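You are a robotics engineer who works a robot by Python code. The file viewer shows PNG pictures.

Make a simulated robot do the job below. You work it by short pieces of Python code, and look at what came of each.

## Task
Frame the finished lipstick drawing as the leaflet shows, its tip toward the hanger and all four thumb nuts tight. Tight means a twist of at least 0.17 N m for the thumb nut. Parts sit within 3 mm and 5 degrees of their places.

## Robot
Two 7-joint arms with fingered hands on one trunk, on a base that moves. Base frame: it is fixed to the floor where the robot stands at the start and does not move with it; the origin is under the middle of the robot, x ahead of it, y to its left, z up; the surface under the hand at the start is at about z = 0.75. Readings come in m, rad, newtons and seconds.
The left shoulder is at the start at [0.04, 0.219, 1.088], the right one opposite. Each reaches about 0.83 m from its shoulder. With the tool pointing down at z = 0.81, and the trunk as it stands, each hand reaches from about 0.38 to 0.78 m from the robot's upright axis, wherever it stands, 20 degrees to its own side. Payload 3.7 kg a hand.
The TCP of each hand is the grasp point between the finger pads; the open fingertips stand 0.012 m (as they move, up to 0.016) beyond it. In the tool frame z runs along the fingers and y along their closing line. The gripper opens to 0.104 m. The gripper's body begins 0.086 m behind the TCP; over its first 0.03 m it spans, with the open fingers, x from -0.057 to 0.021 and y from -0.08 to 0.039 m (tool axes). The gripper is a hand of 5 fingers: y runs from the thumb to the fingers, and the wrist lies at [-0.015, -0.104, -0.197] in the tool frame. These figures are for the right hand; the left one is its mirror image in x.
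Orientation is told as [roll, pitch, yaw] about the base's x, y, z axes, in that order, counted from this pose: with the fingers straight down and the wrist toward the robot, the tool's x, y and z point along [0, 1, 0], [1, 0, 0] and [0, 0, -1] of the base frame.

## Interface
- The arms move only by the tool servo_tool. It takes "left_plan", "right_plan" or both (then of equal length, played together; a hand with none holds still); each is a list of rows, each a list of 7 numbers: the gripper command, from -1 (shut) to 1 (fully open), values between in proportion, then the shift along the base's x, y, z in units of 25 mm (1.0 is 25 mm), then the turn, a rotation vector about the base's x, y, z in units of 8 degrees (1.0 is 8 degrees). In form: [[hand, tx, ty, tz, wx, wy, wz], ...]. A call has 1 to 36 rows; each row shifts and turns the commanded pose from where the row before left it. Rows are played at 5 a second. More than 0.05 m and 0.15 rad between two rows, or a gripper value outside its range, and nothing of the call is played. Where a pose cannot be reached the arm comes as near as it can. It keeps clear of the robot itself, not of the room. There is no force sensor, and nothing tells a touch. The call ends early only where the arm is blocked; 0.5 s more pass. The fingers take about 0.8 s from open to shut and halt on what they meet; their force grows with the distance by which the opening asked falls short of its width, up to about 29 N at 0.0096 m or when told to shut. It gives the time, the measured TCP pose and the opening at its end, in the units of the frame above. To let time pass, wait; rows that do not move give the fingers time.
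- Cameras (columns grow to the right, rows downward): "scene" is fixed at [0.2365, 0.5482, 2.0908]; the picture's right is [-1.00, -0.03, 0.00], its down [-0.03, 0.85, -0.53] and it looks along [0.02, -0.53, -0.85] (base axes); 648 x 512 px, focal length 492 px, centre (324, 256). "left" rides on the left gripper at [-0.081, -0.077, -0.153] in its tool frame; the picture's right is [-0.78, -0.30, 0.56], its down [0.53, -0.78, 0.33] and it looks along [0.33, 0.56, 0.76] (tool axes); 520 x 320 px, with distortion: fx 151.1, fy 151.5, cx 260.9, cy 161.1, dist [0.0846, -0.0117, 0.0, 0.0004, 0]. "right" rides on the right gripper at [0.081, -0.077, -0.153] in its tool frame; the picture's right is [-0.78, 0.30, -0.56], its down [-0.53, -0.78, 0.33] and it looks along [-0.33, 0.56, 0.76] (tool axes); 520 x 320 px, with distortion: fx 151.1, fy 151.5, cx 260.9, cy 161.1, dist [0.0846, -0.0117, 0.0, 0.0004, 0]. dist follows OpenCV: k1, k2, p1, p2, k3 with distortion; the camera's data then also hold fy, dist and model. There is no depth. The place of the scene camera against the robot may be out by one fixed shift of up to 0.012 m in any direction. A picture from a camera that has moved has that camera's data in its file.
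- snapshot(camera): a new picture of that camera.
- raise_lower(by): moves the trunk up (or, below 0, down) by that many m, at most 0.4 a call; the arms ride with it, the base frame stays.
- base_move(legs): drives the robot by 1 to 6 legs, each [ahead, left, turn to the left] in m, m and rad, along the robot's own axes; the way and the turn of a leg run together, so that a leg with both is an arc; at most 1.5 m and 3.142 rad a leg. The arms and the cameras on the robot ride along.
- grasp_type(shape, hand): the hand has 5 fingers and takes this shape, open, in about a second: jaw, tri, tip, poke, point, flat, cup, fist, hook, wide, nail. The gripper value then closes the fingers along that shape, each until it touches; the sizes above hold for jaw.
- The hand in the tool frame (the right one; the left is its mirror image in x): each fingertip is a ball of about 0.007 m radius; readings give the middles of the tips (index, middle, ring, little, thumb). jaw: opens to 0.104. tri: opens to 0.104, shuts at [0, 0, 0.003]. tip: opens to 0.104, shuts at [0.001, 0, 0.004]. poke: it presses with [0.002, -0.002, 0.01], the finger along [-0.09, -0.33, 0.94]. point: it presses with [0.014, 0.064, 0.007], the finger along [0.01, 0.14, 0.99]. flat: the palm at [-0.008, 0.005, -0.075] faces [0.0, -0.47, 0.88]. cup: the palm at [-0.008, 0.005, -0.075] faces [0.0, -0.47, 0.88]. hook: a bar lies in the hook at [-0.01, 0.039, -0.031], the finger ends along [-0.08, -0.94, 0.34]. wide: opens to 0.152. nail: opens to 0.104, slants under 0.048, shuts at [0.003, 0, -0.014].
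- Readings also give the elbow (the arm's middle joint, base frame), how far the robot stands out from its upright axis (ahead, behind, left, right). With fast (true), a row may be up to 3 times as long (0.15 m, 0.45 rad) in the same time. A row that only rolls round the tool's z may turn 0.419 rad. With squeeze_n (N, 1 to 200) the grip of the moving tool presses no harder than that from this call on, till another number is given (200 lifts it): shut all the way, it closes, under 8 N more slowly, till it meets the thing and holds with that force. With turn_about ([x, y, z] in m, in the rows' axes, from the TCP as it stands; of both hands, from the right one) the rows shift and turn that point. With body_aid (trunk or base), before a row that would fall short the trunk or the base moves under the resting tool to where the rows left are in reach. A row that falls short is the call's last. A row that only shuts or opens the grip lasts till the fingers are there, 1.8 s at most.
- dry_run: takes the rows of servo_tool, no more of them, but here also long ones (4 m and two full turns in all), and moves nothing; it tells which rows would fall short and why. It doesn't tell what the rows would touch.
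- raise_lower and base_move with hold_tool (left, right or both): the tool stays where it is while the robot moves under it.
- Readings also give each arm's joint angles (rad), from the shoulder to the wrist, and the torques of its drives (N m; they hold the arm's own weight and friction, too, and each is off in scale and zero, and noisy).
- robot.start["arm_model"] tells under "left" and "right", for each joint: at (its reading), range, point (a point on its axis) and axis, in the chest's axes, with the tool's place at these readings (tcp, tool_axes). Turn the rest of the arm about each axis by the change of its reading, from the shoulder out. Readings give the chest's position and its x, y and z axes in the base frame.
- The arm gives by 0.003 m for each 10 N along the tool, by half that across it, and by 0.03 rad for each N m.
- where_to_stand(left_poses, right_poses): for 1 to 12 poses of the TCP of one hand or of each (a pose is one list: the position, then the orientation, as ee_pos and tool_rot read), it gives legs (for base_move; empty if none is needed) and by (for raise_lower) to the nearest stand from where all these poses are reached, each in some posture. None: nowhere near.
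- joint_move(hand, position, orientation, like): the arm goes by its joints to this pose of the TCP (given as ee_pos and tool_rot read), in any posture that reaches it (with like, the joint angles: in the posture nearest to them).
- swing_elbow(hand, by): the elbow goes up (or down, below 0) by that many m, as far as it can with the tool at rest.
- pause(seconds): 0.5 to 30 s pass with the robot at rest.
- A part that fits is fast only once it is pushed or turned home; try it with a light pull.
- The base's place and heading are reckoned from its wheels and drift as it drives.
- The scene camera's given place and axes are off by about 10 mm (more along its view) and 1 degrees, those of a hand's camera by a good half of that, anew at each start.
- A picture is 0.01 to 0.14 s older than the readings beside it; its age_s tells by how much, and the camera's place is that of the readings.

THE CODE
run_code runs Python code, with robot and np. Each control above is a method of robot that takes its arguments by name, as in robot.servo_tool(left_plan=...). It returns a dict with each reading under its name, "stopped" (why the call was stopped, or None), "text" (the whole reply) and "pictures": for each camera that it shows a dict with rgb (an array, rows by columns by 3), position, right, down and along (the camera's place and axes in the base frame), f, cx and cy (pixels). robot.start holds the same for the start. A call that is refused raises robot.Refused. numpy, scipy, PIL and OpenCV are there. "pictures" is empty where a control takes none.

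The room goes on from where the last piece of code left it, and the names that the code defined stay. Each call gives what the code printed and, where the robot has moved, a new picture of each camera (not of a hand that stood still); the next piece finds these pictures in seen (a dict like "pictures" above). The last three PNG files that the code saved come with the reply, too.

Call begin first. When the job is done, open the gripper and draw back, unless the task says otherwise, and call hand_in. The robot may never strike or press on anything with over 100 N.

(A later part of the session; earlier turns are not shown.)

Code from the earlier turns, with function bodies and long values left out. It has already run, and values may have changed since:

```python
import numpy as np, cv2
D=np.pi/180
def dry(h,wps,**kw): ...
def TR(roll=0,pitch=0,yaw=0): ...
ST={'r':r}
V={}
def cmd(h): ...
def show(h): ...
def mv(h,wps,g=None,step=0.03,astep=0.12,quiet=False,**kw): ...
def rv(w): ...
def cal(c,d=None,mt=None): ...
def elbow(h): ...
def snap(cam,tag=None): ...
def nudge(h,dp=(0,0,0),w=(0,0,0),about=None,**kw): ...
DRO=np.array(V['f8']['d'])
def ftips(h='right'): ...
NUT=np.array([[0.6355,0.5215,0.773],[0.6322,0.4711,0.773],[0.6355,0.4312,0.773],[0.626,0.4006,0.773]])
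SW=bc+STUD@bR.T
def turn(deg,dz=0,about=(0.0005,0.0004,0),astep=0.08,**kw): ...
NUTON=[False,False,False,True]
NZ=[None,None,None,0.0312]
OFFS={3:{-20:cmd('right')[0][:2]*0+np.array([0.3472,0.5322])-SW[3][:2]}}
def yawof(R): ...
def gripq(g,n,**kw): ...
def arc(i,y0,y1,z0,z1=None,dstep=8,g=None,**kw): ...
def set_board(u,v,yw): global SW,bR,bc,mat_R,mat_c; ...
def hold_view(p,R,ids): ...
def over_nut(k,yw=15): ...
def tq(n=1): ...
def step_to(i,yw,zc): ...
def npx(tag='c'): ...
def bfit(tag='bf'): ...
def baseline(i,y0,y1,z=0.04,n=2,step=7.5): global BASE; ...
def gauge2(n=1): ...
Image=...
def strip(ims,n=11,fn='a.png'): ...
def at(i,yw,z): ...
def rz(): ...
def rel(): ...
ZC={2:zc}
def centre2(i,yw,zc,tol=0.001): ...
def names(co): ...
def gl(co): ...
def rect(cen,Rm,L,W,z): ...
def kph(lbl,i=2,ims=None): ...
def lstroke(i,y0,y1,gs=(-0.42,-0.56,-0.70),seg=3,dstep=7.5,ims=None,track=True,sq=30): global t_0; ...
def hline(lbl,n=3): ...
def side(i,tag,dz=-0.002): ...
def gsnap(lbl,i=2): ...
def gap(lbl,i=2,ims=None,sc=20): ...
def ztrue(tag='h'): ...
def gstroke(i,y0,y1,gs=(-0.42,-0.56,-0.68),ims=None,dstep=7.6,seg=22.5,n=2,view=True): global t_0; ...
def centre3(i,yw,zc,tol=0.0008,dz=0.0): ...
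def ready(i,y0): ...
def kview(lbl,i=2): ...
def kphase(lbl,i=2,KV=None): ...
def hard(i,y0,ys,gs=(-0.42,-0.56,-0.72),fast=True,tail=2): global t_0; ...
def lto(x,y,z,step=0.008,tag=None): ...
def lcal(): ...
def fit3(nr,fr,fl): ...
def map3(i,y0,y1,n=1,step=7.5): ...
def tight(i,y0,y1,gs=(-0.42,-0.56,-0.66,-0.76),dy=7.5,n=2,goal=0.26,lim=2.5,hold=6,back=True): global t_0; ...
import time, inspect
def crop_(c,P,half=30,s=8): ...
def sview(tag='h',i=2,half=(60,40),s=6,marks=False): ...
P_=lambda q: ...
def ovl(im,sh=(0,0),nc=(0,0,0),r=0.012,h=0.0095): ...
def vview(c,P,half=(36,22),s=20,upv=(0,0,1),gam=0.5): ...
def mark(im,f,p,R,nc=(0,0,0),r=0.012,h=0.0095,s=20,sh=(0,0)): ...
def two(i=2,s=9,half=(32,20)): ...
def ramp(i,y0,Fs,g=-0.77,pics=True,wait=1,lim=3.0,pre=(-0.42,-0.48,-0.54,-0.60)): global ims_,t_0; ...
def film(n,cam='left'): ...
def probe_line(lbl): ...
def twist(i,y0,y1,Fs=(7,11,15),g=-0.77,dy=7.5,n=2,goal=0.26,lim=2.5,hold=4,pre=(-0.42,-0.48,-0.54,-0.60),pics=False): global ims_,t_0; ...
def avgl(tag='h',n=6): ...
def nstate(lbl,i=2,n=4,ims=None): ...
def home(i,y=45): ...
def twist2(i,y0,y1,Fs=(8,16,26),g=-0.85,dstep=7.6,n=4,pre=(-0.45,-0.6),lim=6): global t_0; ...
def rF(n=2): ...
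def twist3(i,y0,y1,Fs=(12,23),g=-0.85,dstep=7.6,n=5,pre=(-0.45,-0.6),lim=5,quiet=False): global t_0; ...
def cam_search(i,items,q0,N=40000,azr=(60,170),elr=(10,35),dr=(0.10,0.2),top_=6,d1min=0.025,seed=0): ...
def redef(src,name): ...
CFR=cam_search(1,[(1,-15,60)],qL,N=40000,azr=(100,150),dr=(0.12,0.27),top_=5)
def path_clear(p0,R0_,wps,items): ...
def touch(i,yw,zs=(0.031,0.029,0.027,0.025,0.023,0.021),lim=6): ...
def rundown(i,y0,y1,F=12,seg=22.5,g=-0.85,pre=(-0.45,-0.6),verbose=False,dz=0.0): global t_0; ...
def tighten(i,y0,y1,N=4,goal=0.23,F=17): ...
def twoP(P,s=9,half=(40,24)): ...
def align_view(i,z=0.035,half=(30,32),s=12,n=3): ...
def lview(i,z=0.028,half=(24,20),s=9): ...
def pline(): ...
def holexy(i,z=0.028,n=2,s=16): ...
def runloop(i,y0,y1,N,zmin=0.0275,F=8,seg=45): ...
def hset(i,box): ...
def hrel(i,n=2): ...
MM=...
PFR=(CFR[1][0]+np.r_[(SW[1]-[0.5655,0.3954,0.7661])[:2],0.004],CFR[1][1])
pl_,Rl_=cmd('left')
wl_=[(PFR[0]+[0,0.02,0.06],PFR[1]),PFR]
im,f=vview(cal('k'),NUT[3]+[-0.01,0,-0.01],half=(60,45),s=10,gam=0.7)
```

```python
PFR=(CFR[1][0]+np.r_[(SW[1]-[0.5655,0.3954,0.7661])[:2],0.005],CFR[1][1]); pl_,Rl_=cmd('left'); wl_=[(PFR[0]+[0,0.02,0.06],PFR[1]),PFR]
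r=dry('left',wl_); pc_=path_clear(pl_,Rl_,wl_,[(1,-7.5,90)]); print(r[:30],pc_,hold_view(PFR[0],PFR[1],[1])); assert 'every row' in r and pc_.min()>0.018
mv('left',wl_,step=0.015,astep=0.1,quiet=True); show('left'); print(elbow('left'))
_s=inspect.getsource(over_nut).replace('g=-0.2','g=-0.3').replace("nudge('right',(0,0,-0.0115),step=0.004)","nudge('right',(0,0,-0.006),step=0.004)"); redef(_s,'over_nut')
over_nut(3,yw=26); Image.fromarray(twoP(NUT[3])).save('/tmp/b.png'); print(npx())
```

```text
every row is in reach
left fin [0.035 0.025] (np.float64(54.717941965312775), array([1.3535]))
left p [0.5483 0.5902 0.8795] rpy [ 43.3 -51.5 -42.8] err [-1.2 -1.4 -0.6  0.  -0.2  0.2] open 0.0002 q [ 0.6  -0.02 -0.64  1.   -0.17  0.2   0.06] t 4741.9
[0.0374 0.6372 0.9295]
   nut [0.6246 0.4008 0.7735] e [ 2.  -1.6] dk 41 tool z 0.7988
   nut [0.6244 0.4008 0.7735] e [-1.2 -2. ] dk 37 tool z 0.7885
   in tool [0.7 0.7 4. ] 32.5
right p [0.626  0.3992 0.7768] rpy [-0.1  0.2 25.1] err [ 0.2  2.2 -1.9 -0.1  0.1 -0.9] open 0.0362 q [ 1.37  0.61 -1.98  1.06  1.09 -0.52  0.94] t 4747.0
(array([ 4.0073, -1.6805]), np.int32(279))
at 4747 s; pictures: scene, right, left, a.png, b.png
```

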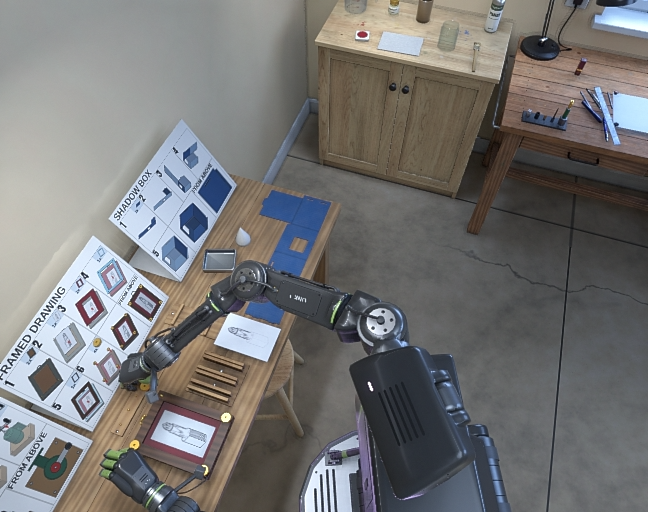

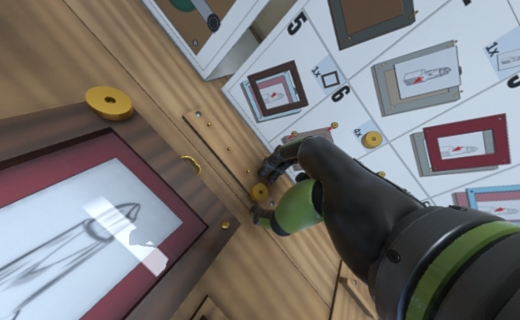

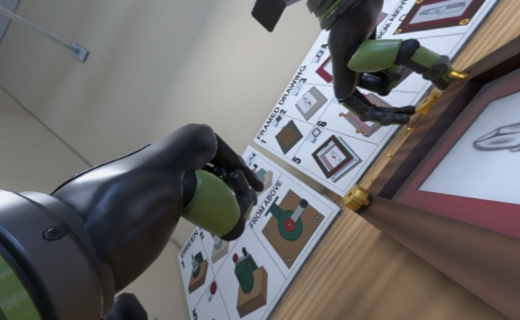

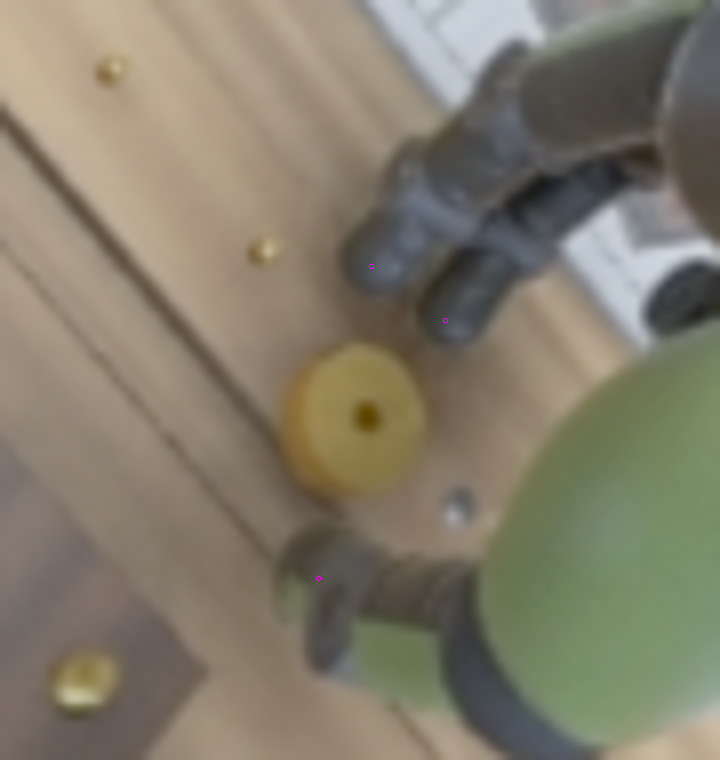

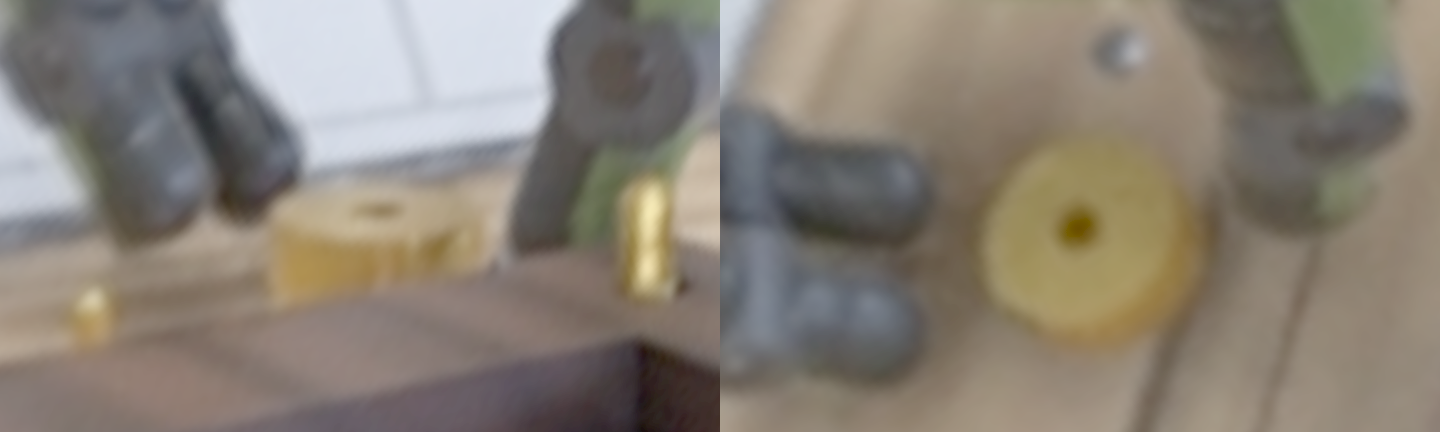

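```python
nudge('right',(0,0,-0.005),step=0.003)
for k in range(3):
    n1,a1=npx(); e=(cmd('right')[1]@np.r_[(n1-[0.8,1.5])/1000,0]); print(np.round(n1,1),a1)
    if np.linalg.norm(e)<0.0008: break
    nudge('right',(0.8*e[0],0.8*e[1],0),step=0.003)
I1=twoP(NUT[3]); show('right')
for g_ in (-0.45,-0.6): gripq(g_,1,squeeze_n=3)
gripq(-0.85,1,squeeze_n=5); gripq(-0.85,1,squeeze_n=8); print(npx(),ST['r']['right_opening'],np.round(ftips()[[0,1,4]]*1000,1).tolist()); I2=twoP(NUT[3])
nudge('right',(0,0,0.016),step=0.004); print(npx(),ST['r']['right_opening']); I3=twoP(NUT[3]+[0,0,0.008]); Image.fromarray(np.vstack([I1,I2,I3])).save('/tmp/a.png')
```

```text
[ 2.3 -1. ] 294
[-0.   1.2] 295
[-0.   1.5] 292
right p [0.6252 0.3986 0.7725] rpy [-0.   0.1 25. ] err [ 1.3  2.7 -1.2 -0.   0.1 -1. ] open 0.0362 q [ 1.36  0.6  -1.98  1.05  1.08 -0.52  0.95] t 4749.2
(array([2.2534, 2.9873]), np.int32(226)) 0.018 [[7.8, 17.7, 4.4], [-8.7, 16.4, 3.9], [-0.1, -14.8, 3.0]]
(array([2.8402, 2.6656]), np.int32(235)) 0.0175
at 4754 s; pictures: scene, right, a.png
```

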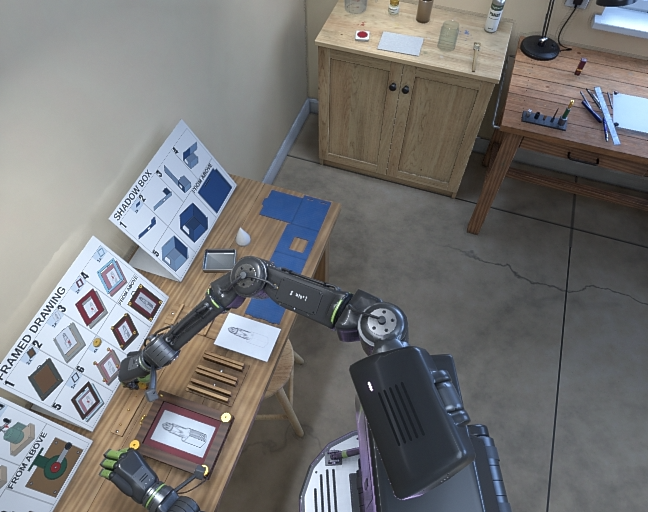

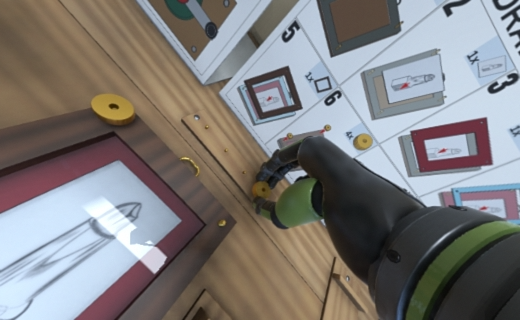

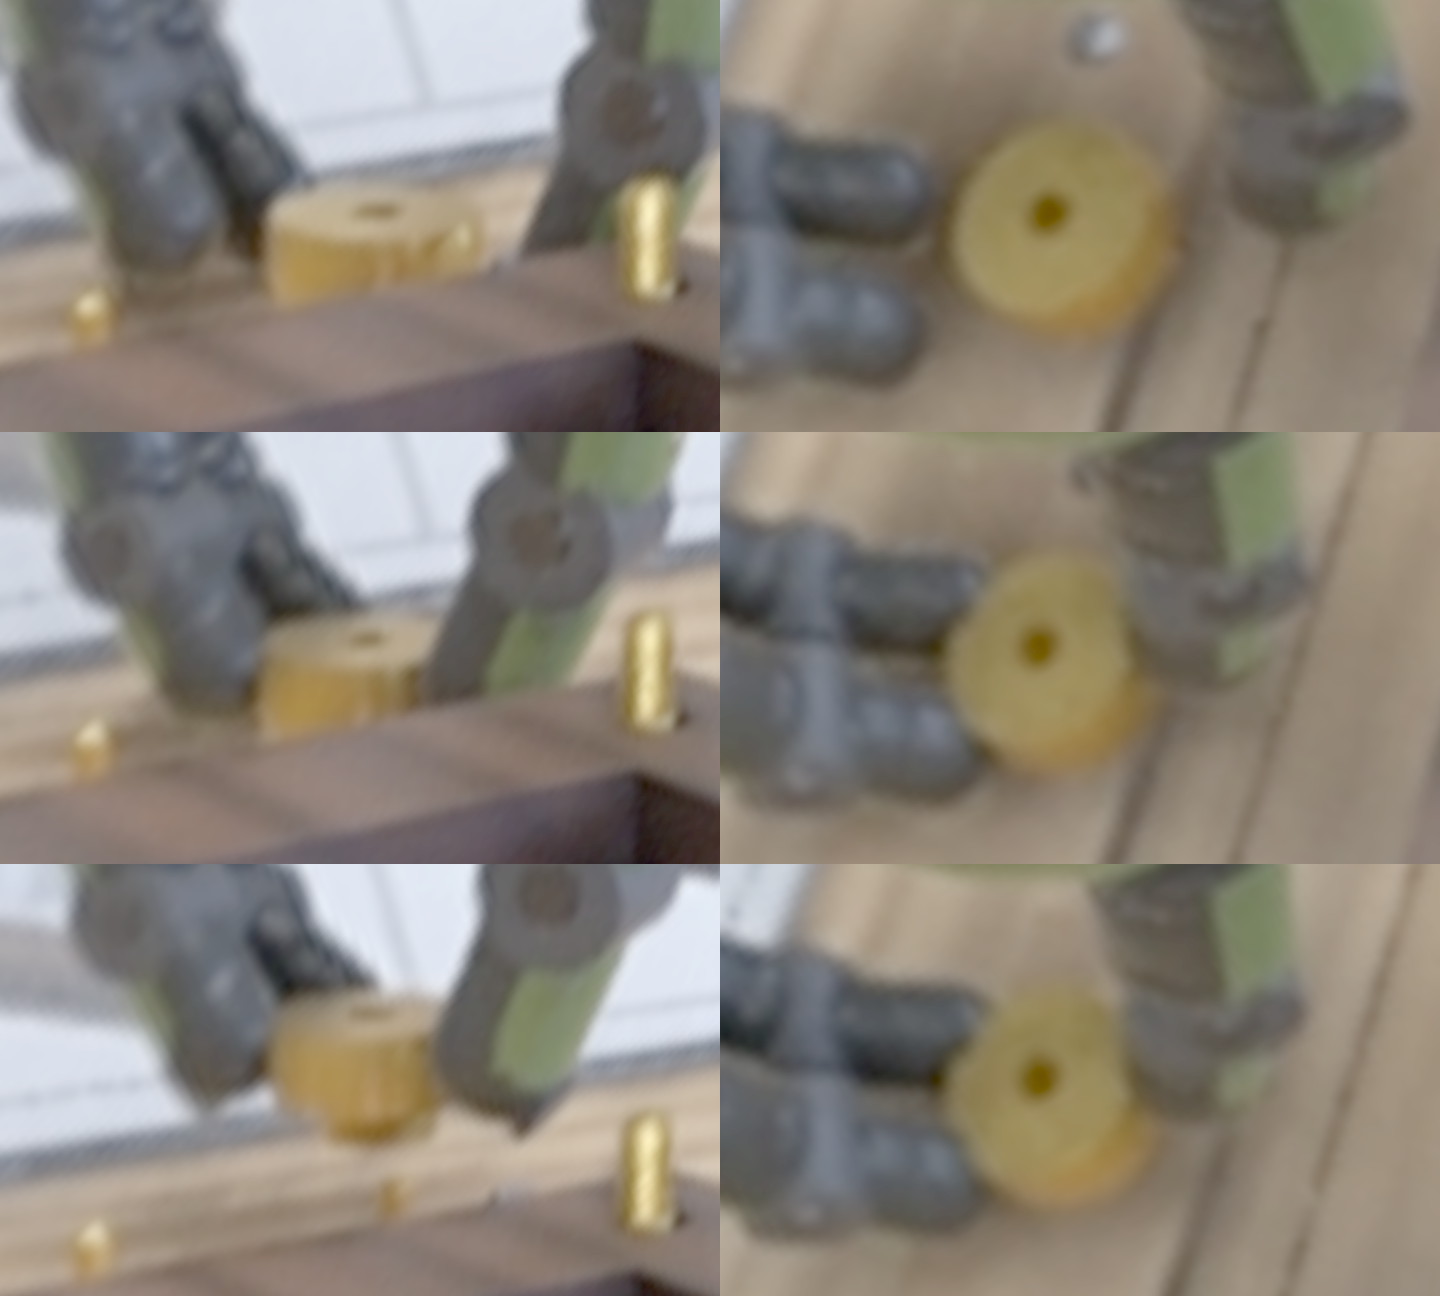

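```python
nudge('right',(0,0,0.04),step=0.008); wr_=[(SW[1]+[0.015,-0.003,0.064],TR(0,0,26)),(SW[1]+[0,-0.005,0.056],TR(0,0,76)@rv(np.array([-1.5*D,0,0])))]; r=dry('right',wr_); print(r[:60]); assert 'every row' in r
mv('right',wr_,step=0.01,astep=0.1,quiet=True); show('right'); print(npx(),ST['r']['right_opening']); AV=align_view(1)
```

```text
every row is in reach
right fingertips at the last pose, as 
right p [0.568  0.4029 0.8212] rpy [ 0.1 -1.4 74.8] err [ 3.4  2.5 -0.9 -0.1  0.1 -1.2] open 0.0193 q [ 1.31  0.78 -1.71  1.15  2.   -0.63 -0.74] t 4759.3
(array([1.5979, 2.6746]), np.int32(201)) 0.0193
   cam l right vec [-0.57 -0.82] elev 11
   cam r right vec [ 0.48 -0.88] elev 56
at 4759 s; pictures: scene, right, a.png
```

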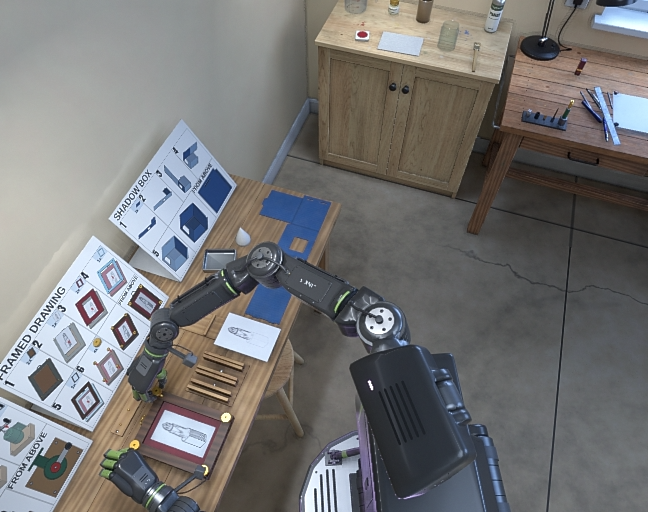

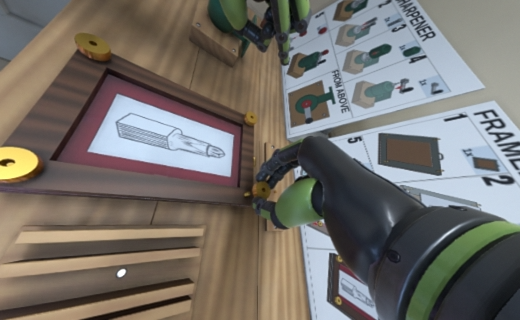

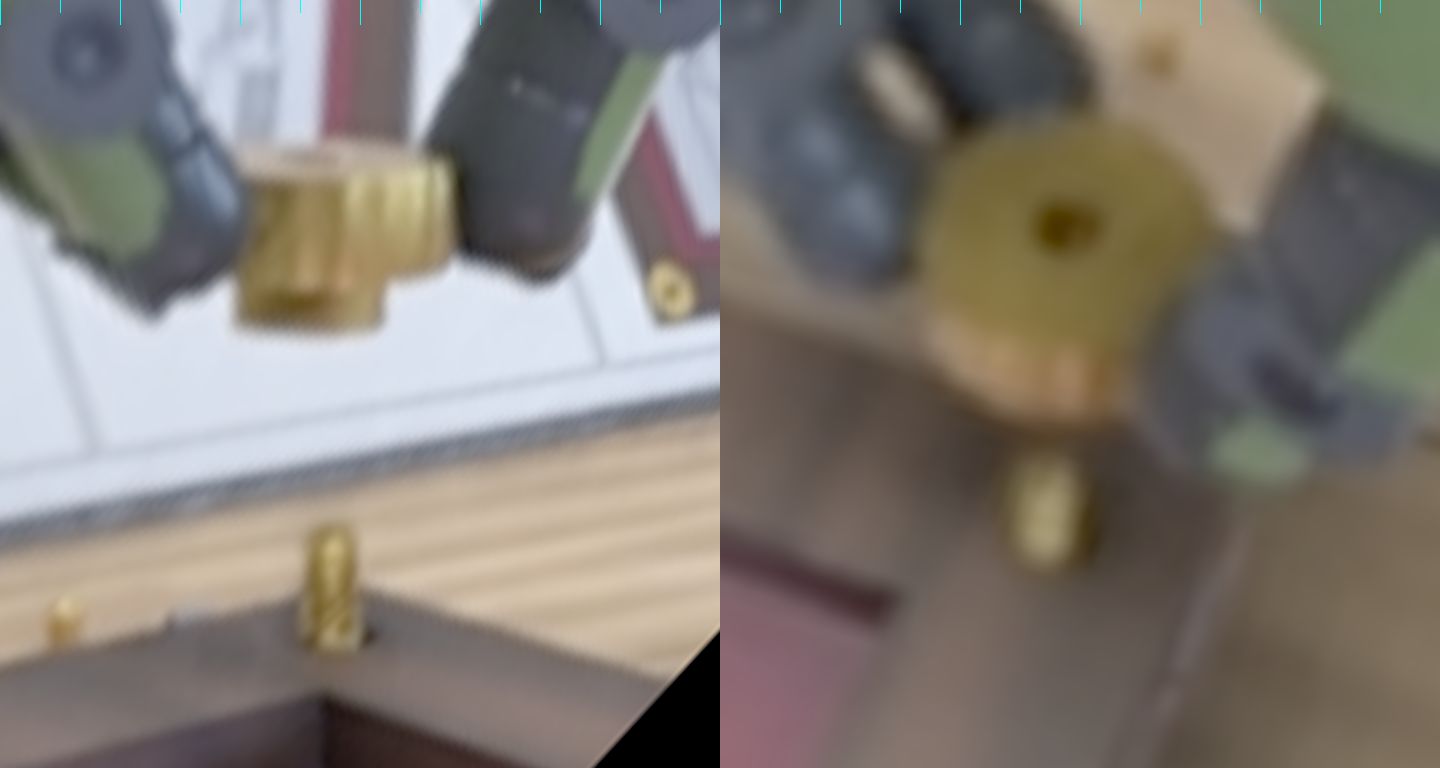

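```python
nudge('right',(-0.0032,0,-0.010),step=0.004); T0_=tq(2); AV=align_view(1,z=0.032,half=(28,26),s=13)
```

```text
cam l right vec [-0.58 -0.82] elev 12
   cam r right vec [ 0.46 -0.89] elev 54
at 4761 s; pictures: scene, right, a.png
```

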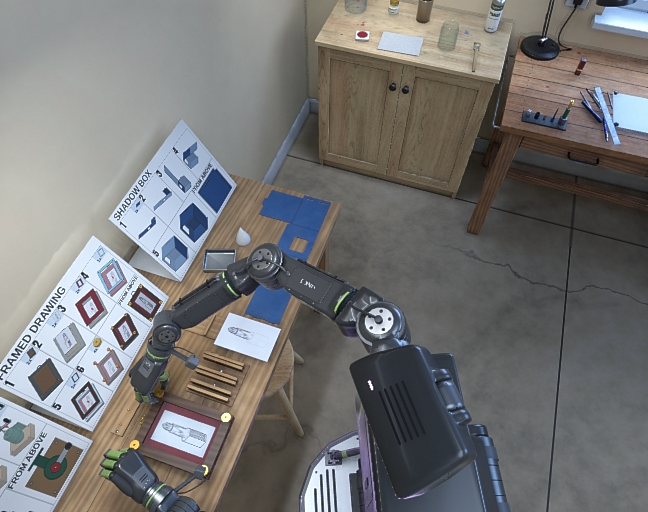

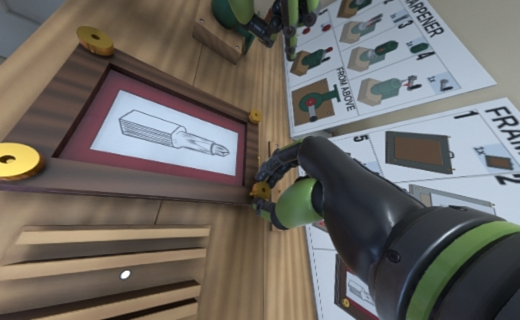

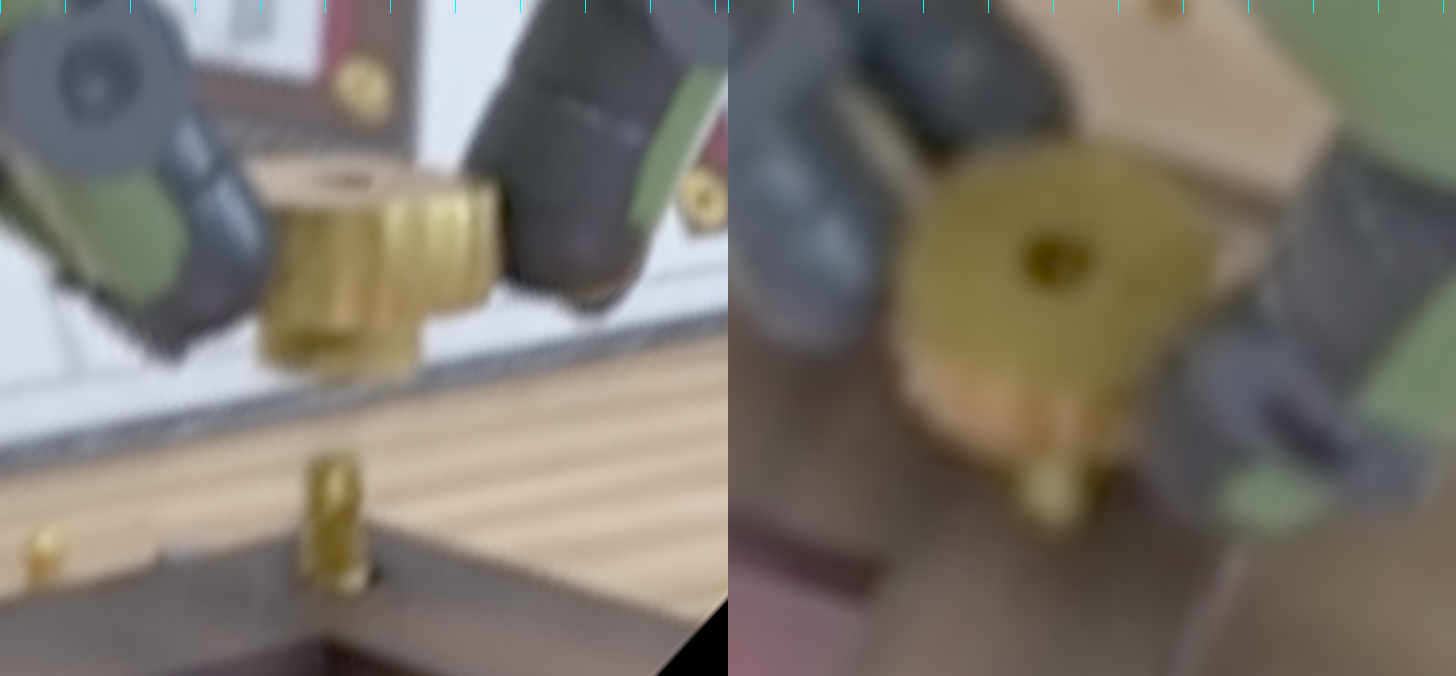

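```python
nudge('right',(0,0.0004,-0.004),step=0.003); IM=[]; pline(); IM.append(lview(1))
for k in range(8):
    nudge('right',(0,0,-0.002),step=0.002); F_=pline(); IM.append(lview(1))
    if F_[2]<-3.0: break
strip(IM,4)
```

```text
cmd 42.0 read 40.4 F [-0.   0.7 -0.9] nut [1.9 2.6] open 18.2
cmd 40.0 read 39.6 F [-0.3  0.4 -0.5] nut [1.6 3. ] open 18.4
cmd 38.0 read 37.2 F [ 0.1  0.8 -1.5] nut [0.7 3. ] open 17.5
cmd 36.0 read 34.0 F [ 0.1  0.9 -1.2] nut [2.  2.7] open 17.5
cmd 34.0 read 32.1 F [-1.7  1.3  0.2] nut [1.  3.1] open 17.4
cmd 32.0 read 31.9 F [-1.4  2.6 -2.1] nut [0.6 2.9] open 17.4
cmd 30.0 read 31.4 F [ 0.2  4.3 -5.5] nut [0.4 3.1] open 17.4
at 4769 s; pictures: scene, right, a.png
```

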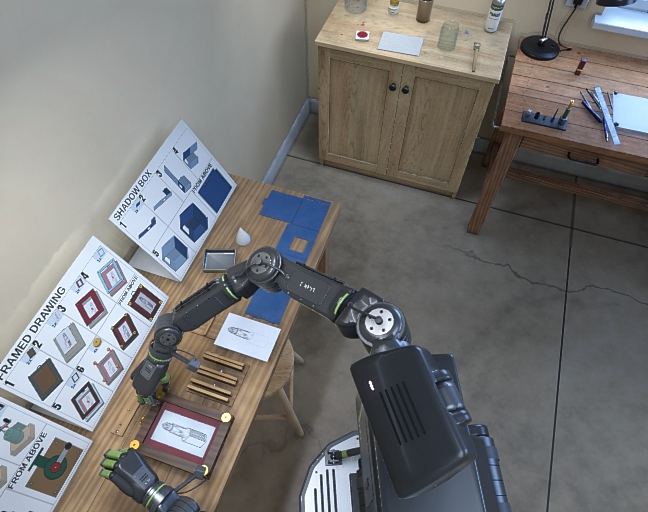

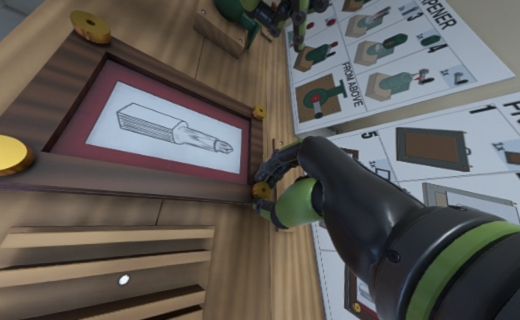

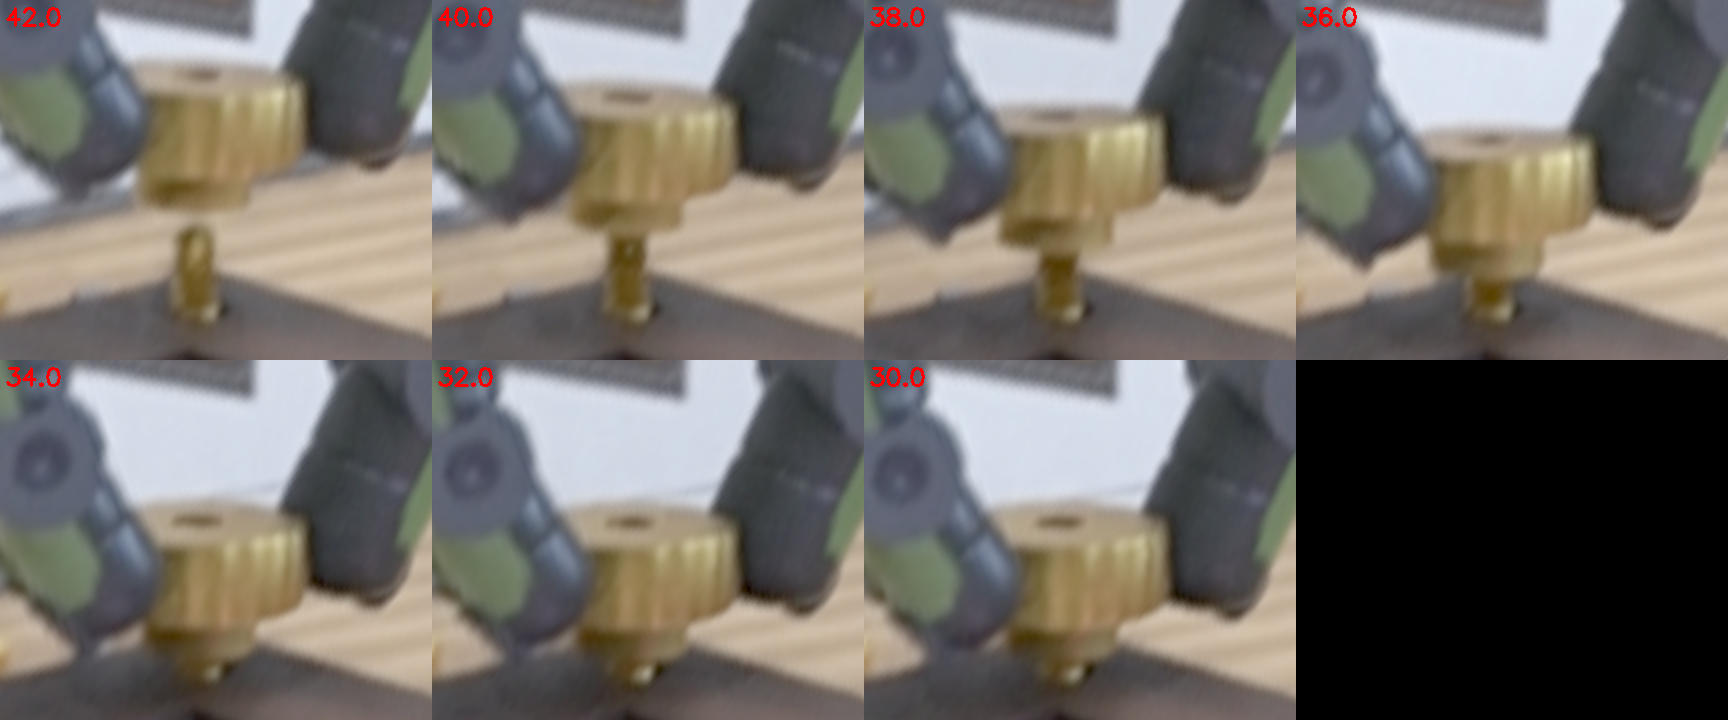

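```python
nudge('right',(0,-0.0008,0.0005),step=0.002); IM=[]
for k in range(3):
    turn(-27,about=(0.0003,0.0015,0),astep=0.125); pline(); print('   yaw %.0f'%yawof(cmd('right')[1]),np.round(ftips()[[0,1,4]]*1000,1).tolist(),np.round(ST['r']['right_joint angles'],2)); IM.append(lview(1))
T0_=tq(2); nudge('right',(0,0,0.0045),step=0.002); pline(); IM.append(lview(1)); strip(IM,4)
```

```text
cmd 30.5 read 31.3 F [  6.4   4.7 -10.6] nut [0.3 4.1] open 18.0
   yaw 49 [[8.7, 16.0, 4.2], [-9.0, 16.4, 4.5], [0.2, -14.9, 3.1]] [ 1.48  0.75 -2.1   1.36  1.18 -0.35  0.62]
cmd 30.5 read 31.4 F [ 6.3  0.8 -7.3] nut [0.2 4.2] open 19.1
   yaw 22 [[7.4, 16.9, 3.1], [-9.0, 16.4, 4.5], [0.0, -14.3, 1.8]] [ 1.37  0.74 -1.91  1.47  0.7  -0.78  1.36]
cmd 30.5 read 30.8 F [ 2.7 -3.4  0.1] nut [1.2 3.7] open 18.9
   yaw -5 [[9.3, 16.1, 4.2], [-7.5, 16.2, 2.9], [-0.1, -14.5, 1.9]] [ 1.33  0.61 -1.83  1.41  0.69 -1.16  1.74]
cmd 35.0 read 33.5 F [1.5 0.4 6.2] nut [1.7 2.5] open 17.5
at 4777 s; pictures: scene, right, a.png
```

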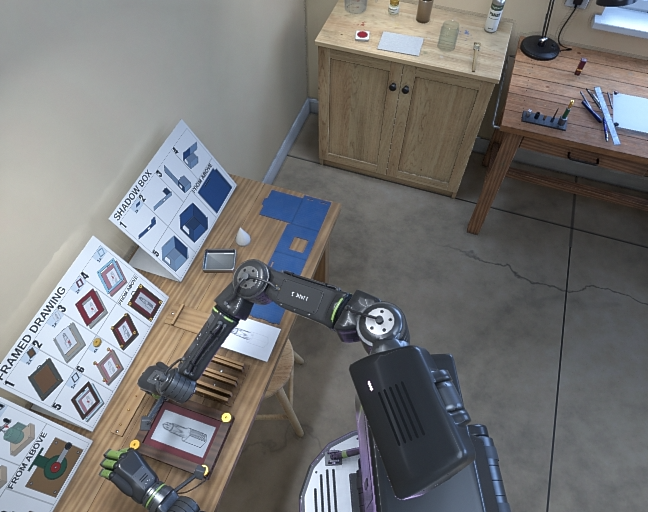

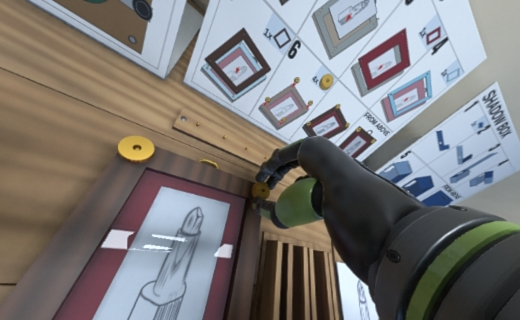

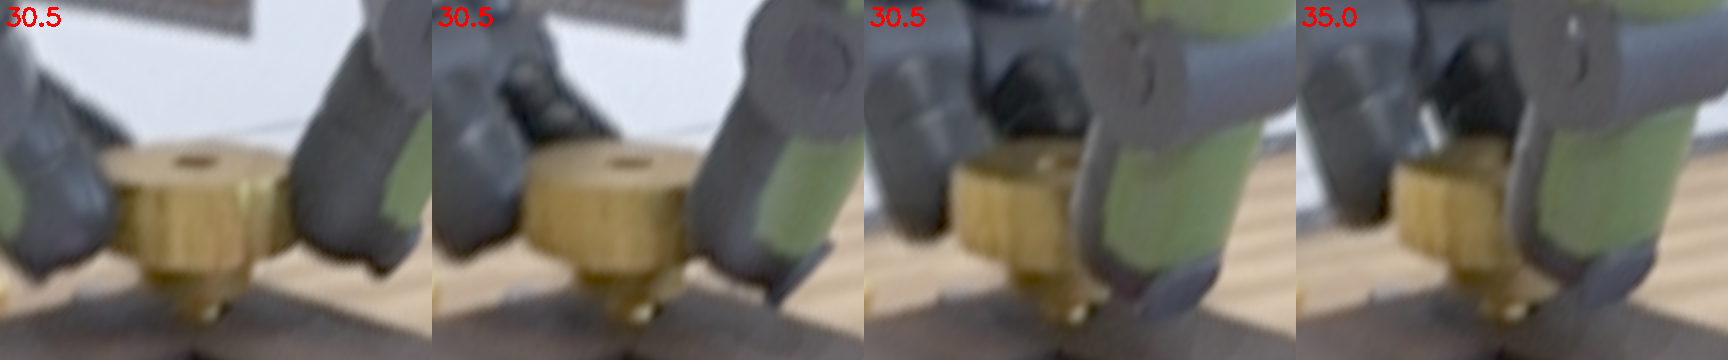

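```python
nudge('right',(0,0,-0.002),step=0.002); rel(); NUTON[1]=True; NZ[1]=0.0305; ZC[1]=0.0315
p,R=cmd('right'); o0=p[:2]-SW[1][:2]; print(o0); OFFS[1]={float(y_):o0.copy() for y_ in np.arange(82.5,-7.6,-7.5)}
yc=yawof(R); step_to(1,yc,0.036); centre3(1,yc,0.0315); touch(1,yc,zs=(0.031,0.029,0.027,0.025),lim=3); step_to(1,yc,0.045); print(dry('right',[at(1,y_,0.03) for y_ in np.arange(0,91,7.5)])[:30]); baseline(1,82.5,-7.5,z=0.045,n=1); arc(1,-7.5,90,0.045); step_to(1,82.5,0.045); centre3(1,82.5,0.045,0.002,0.0135); step_to(1,82.5,0.037); map3(1,82.5,-7.5,2); show('right')
```

```text
[-0.0046 -0.004 ]
   cmd 31.0 read 29.1 F [0.7 1.  1.2] tipz [4.  4.1 3.4]
   cmd 29.0 read 29.0 F [ 0.6 -0.   0.3] tipz [4.  4.1 3.4]
   cmd 27.0 read 25.5 F [-0.  -0.5  0.9] tipz [4.  4.1 3.4]
   cmd 25.0 read 25.1 F [0.3 1.1 5.8] tipz [4.  4.1 3.2]
every row is in reach
right fi
baseline sd [0.463 0.371 0.294 0.286 0.066 0.059 0.061]
e [[0.5, 0.6, -0.6, -1.2, -1.2, 0.9, -0.9, -0.4, -0.1, -0.9, -0.4, -1.0, -1.1], [1.0, -0.3, 0.9, -0.4, 0.1, 0.6, 0.7, 0.6, 0.5, -0.1, -0.9, -0.4, 0.3]] read [31.8, 32.5, 31.4, 31.1, 30.7, 29.1, 30.2, 30.6, 30.8, 31.6, 31.0, 31.1, 31.4]
e [[0.3, -0.2, 1.1, 1.7, 0.2, 0.8, -1.1, 1.0, -0.6, 0.2, 1.4, 0.6, 0.6], [-0.7, -0.6, -0.3, 0.1, -0.7, -0.3, -1.0, -0.9, -0.9, -1.6, -1.0, -0.7, -0.4]] read [31.0, 30.9, 30.4, 29.9, 30.6, 30.1, 30.0, 29.9, 30.3, 29.6, 29.2, 29.2, 28.5]
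{82.5: [-1.7, -4.2], 75.0: [-1.8, -3.9], 67.5: [-2.1, -4.2], 60.0: [-2.6, -4.1], 52.5: [-2.2, -4.2], 45.0: [-2.7, -4.0], 37.5: [-2.2, -3.9], 30.0: [-2.9, -4.1], 22.5: [-2.6, -4.5], 15.0: [-2.5, -5.0], 7.5: [-2.6, -5.2], 0.0: [-2.6, -4.8], -7.5: [-2.9, -4.5]}
right p [0.5639 0.4039 0.7946] rpy [-0.2 -0.6 -8.6] err [ 2.5  2.7 -3.  -0.1  0.4 -1.1] open 0.0369 q [ 1.34  0.6  -1.84  1.4   0.72 -1.18  1.76] t 4831.9
at 4832 s; pictures: scene, right
```

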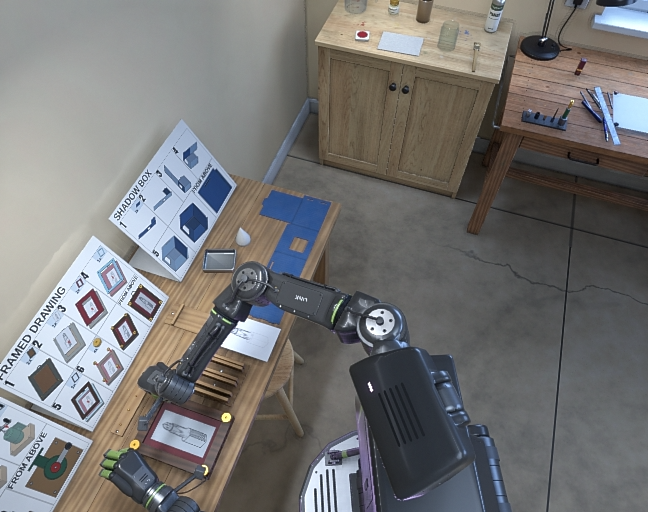

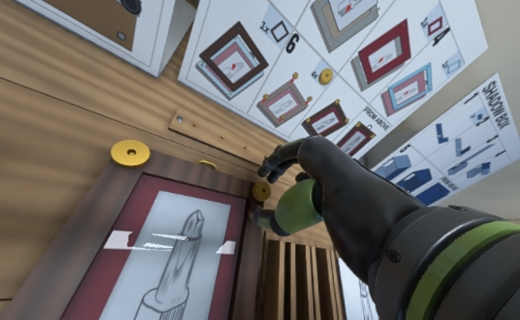

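```python
for y_ in OFFS[1]: OFFS[1][y_]=OFFS[1][y_]+np.array([-0.001,-0.0005])*(82.5-y_)/90
_s=inspect.getsource(rundown).replace("s='hole %s ZC %.1f '%(np.round(hrel(i),2),ZC[i]*1000) if HV else ''","s='ZC %.1f '%(ZC[i]*1000); IM.append(lview(i,z=0.021,half=(20,16),s=11))"); redef(_s,'rundown')
IM=[]; ZC[1]=0.031; w_=runloop(1,82.5,-7.5,4,zmin=0.029,F=9,seg=45); strip(IM,4)
```

```text
end ZC 31.0 shut [1.3 2.2] sp 33 | y38 Mz 0.04 th -0.9 nut 0.8,2.3 sp 31 F [ 1. -2. -3.]| y-8 Mz -0.09 th -1.1 nut 1.1,1.5 sp 31 F [ 1. -0.  1.]|
end ZC 30.8 shut [1.4 2.3] sp 31 | y38 Mz 0.08 th 0.7 nut -0.2,3.2 sp 31 F [1. 2. 5.]| y-8 Mz -0.04 th 0.9 nut 1.7,2.8 sp 31 F [-2. -0.  1.]|
end ZC 30.6 shut [0.2 1.9] sp 33 | y38 Mz 0.05 th 0.2 nut 0.1,3.8 sp 31 F [ 1. -1. -1.]| y-8 Mz -0.05 th -0.3 nut 1.7,2.9 sp 32 F [-2.  1. -4.]|
end ZC 30.4 shut [0.7 2.5] sp 32 | y38 Mz 0.12 th -1.6 nut 0.0,3.2 sp 30 F [2. 4. 2.]| y-8 Mz 0.10 th 1.1 nut 1.9,3.3 sp 32 F [-1.  2. -0.]|
at 4886 s; pictures: scene, a.png
```

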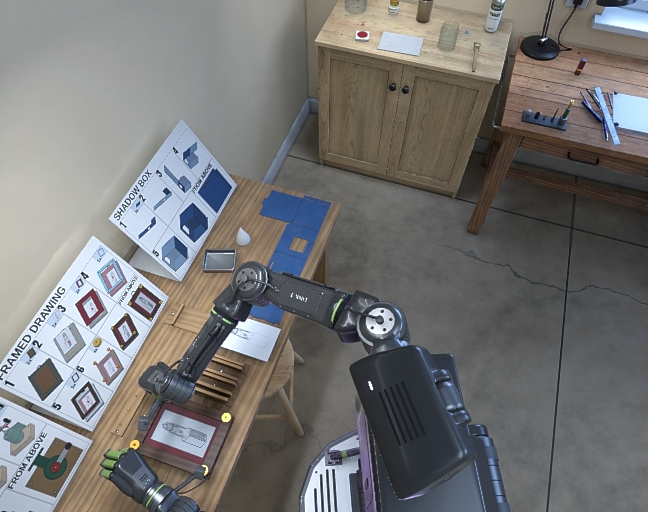

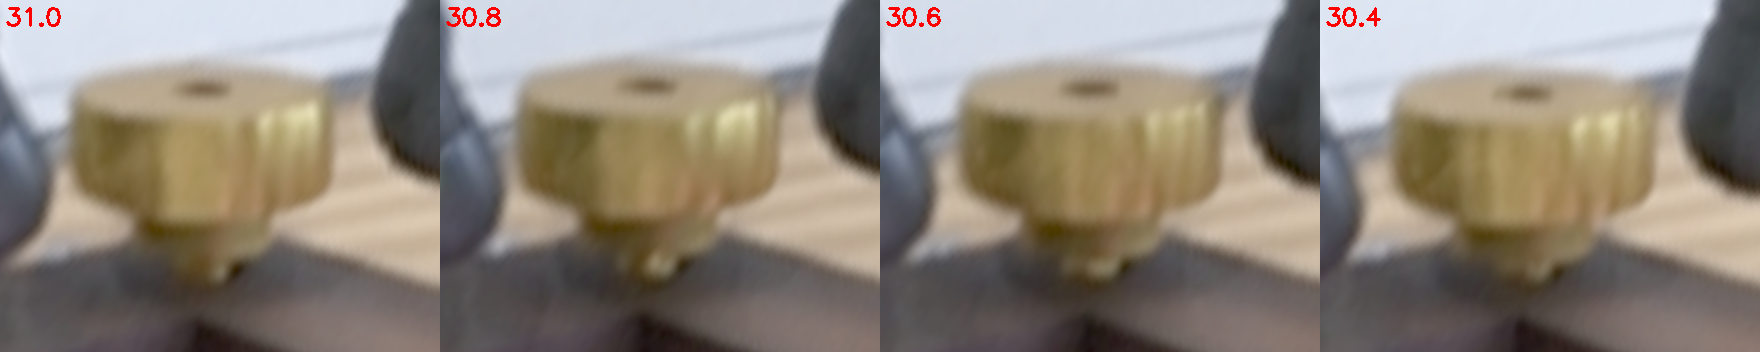

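```python
IM=[]; w_=runloop(1,82.5,-7.5,8,zmin=0.029,F=9,seg=45); strip(IM,4)
```

```text
end ZC 30.2 shut [0.6 3.2] sp 32 | y38 Mz 0.20 th -0.7 nut -0.3,3.5 sp 32 F [3. 2. 1.]| y-8 Mz 0.03 th 1.3 nut 1.8,3.8 sp 32 F [-1. -1. -1.]|
end ZC 30.0 shut [0.6 2.4] sp 32 | y38 Mz -0.04 th -0.7 nut 0.3,1.8 sp 32 F [ 0.  1. -2.]| y-8 Mz 0.09 th 0.1 nut 1.6,2.0 sp 32 F [ 0. -1. -2.]|
end ZC 29.8 shut [1.2 2.6] sp 32 | y38 Mz 0.04 th -0.5 nut 0.6,2.6 sp 31 F [1. 1. 3.]| y-8 Mz 0.04 th -1.5 nut 2.0,2.8 sp 32 F [1. 0. 1.]|
end ZC 29.6 shut [1.8 2.4] sp 34 | y38 Mz 0.15 th -1.6 nut 0.9,2.9 sp 32 F [1. 3. 2.]| y-8 Mz 0.16 th 0.5 nut 2.9,2.5 sp 32 F [ 1.  1. -1.]|
end ZC 29.4 shut [1.2 2. ] sp 33 | y38 Mz 0.02 th -1.1 nut -0.1,2.1 sp 31 F [ 2.  1. -1.]| y-8 Mz 0.20 th 0.2 nut 1.4,2.2 sp 31 F [1. 0. 2.]|
end ZC 29.2 shut [-0.2  3.3] sp 32 | y38 Mz 0.08 th -0.1 nut 1.2,2.8 sp 32 F [ 1.  3. -1.]| y-8 Mz -0.01 th 1.4 nut 3.0,2.5 sp 32 F [-1.  3. -1.]|
end ZC 29.0 shut [1.5 2.2] sp 33 | y38 Mz 0.09 th 0.0 nut 1.6,2.7 sp 26 F [-0.  2. -2.]| y-8 Mz 0.05 th 1.0 nut 2.0,2.8 sp 24 F [-2.  1. -2.]|
end ZC 29.0 shut [0.2 1.9] sp 32 | y38 Mz -0.04 th 0.2 nut -0.4,3.6 sp 31 F [-0. -1.  0.]| y-8 Mz -0.00 th 0.2 nut 1.2,2.5 sp 31 F [-1.  0. -0.]|
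at 4992 s; pictures: scene, right, a.png
```

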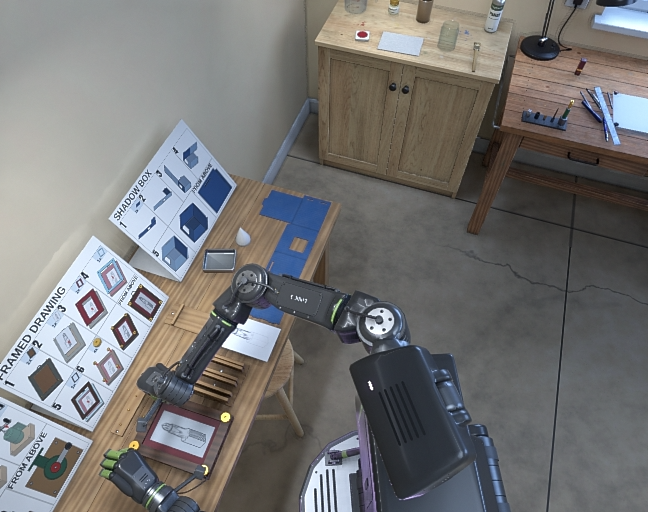

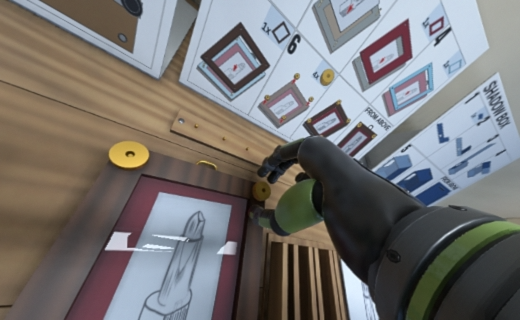

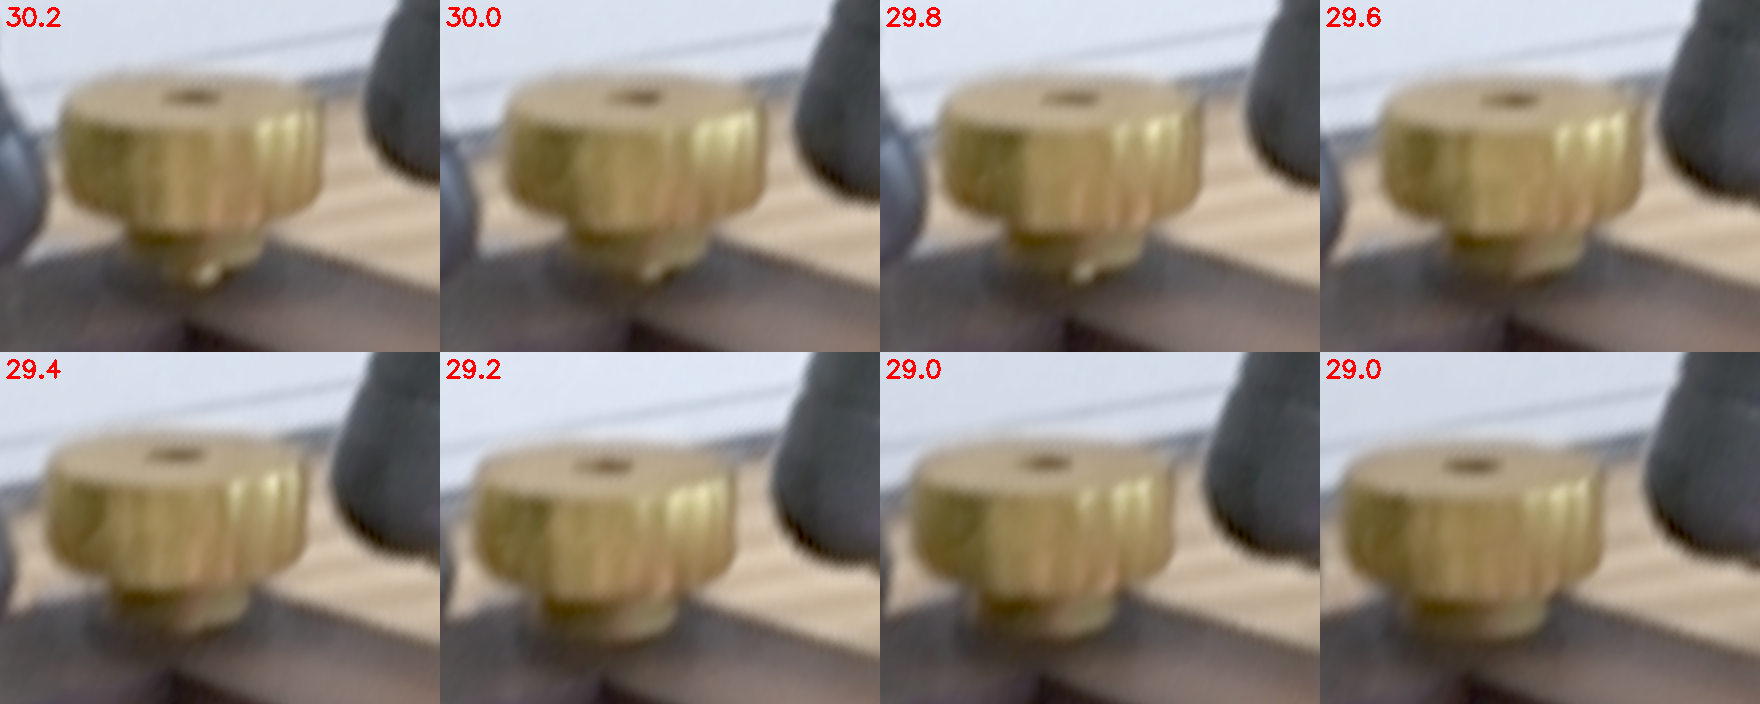

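```python
_s=inspect.getsource(rundown).replace("elif w[5]>0.12 and T_[4,0]<-2.2 or w[5]>0.27 or T_[4,0]<-3.2","elif w[5]>0.09 and T_[4,0]<-1.9 or w[5]>0.27 or T_[4,0]<-2.8"); redef(_s,'rundown')
IM=[]; w_=runloop(1,82.5,-7.5,4,zmin=0.029,F=10,seg=30); strip(IM,4)
```

```text
end ZC 29.0 shut [-0.   2.8] sp 33 | y52 Mz 0.03 th -0.1 nut 0.3,3.4 sp 32 F [-0. -0. -2.]| y22 Mz 0.10 th -0.1 nut 0.8,3.4 sp 32 F [ 0.  2. -1.]| y-8 Mz 0.04 th -0.1 nut 1.8,3.3 sp 31 F [ 1. -1. -2.]|
end ZC 29.0 shut [1.2 2.6] sp 31 | y52 Mz 0.02 th -0.9 nut 0.6,4.1 sp 28 F [ 1.  0. -3.]| y22 Mz 0.02 th 0.0 nut 1.9,3.4 sp 28 F [-1.  1. -2.]| y-8 Mz 0.04 th 0.4 nut 2.5,2.8 sp 28 F [-0. -0. -2.]|
end ZC 29.0 shut [1.7 1.3] sp 33 | y52 Mz 0.10 th -0.7 nut 0.6,2.2 sp 32 F [0. 1. 1.]| y22 Mz -0.04 th 0.3 nut 0.7,2.5 sp 32 F [ 2. -1. -3.]| y-8 Mz -0.06 th -0.1 nut 1.6,2.7 sp 31 F [ 1. -2. -3.]|
end ZC 29.0 shut [1.1 1.3] sp 32 | y52 Mz 0.15 th -0.7 nut 1.1,2.7 sp 32 F [ 0.  0. -1.]| y22 Mz 0.09 th 0.1 nut 0.8,3.1 sp 32 F [ 2. -1. -2.]| y-8 Mz 0.12 th 0.1 nut 2.1,2.6 sp 32 F [ 2. -1. -3.]|
at 5050 s; pictures: scene, a.png
```

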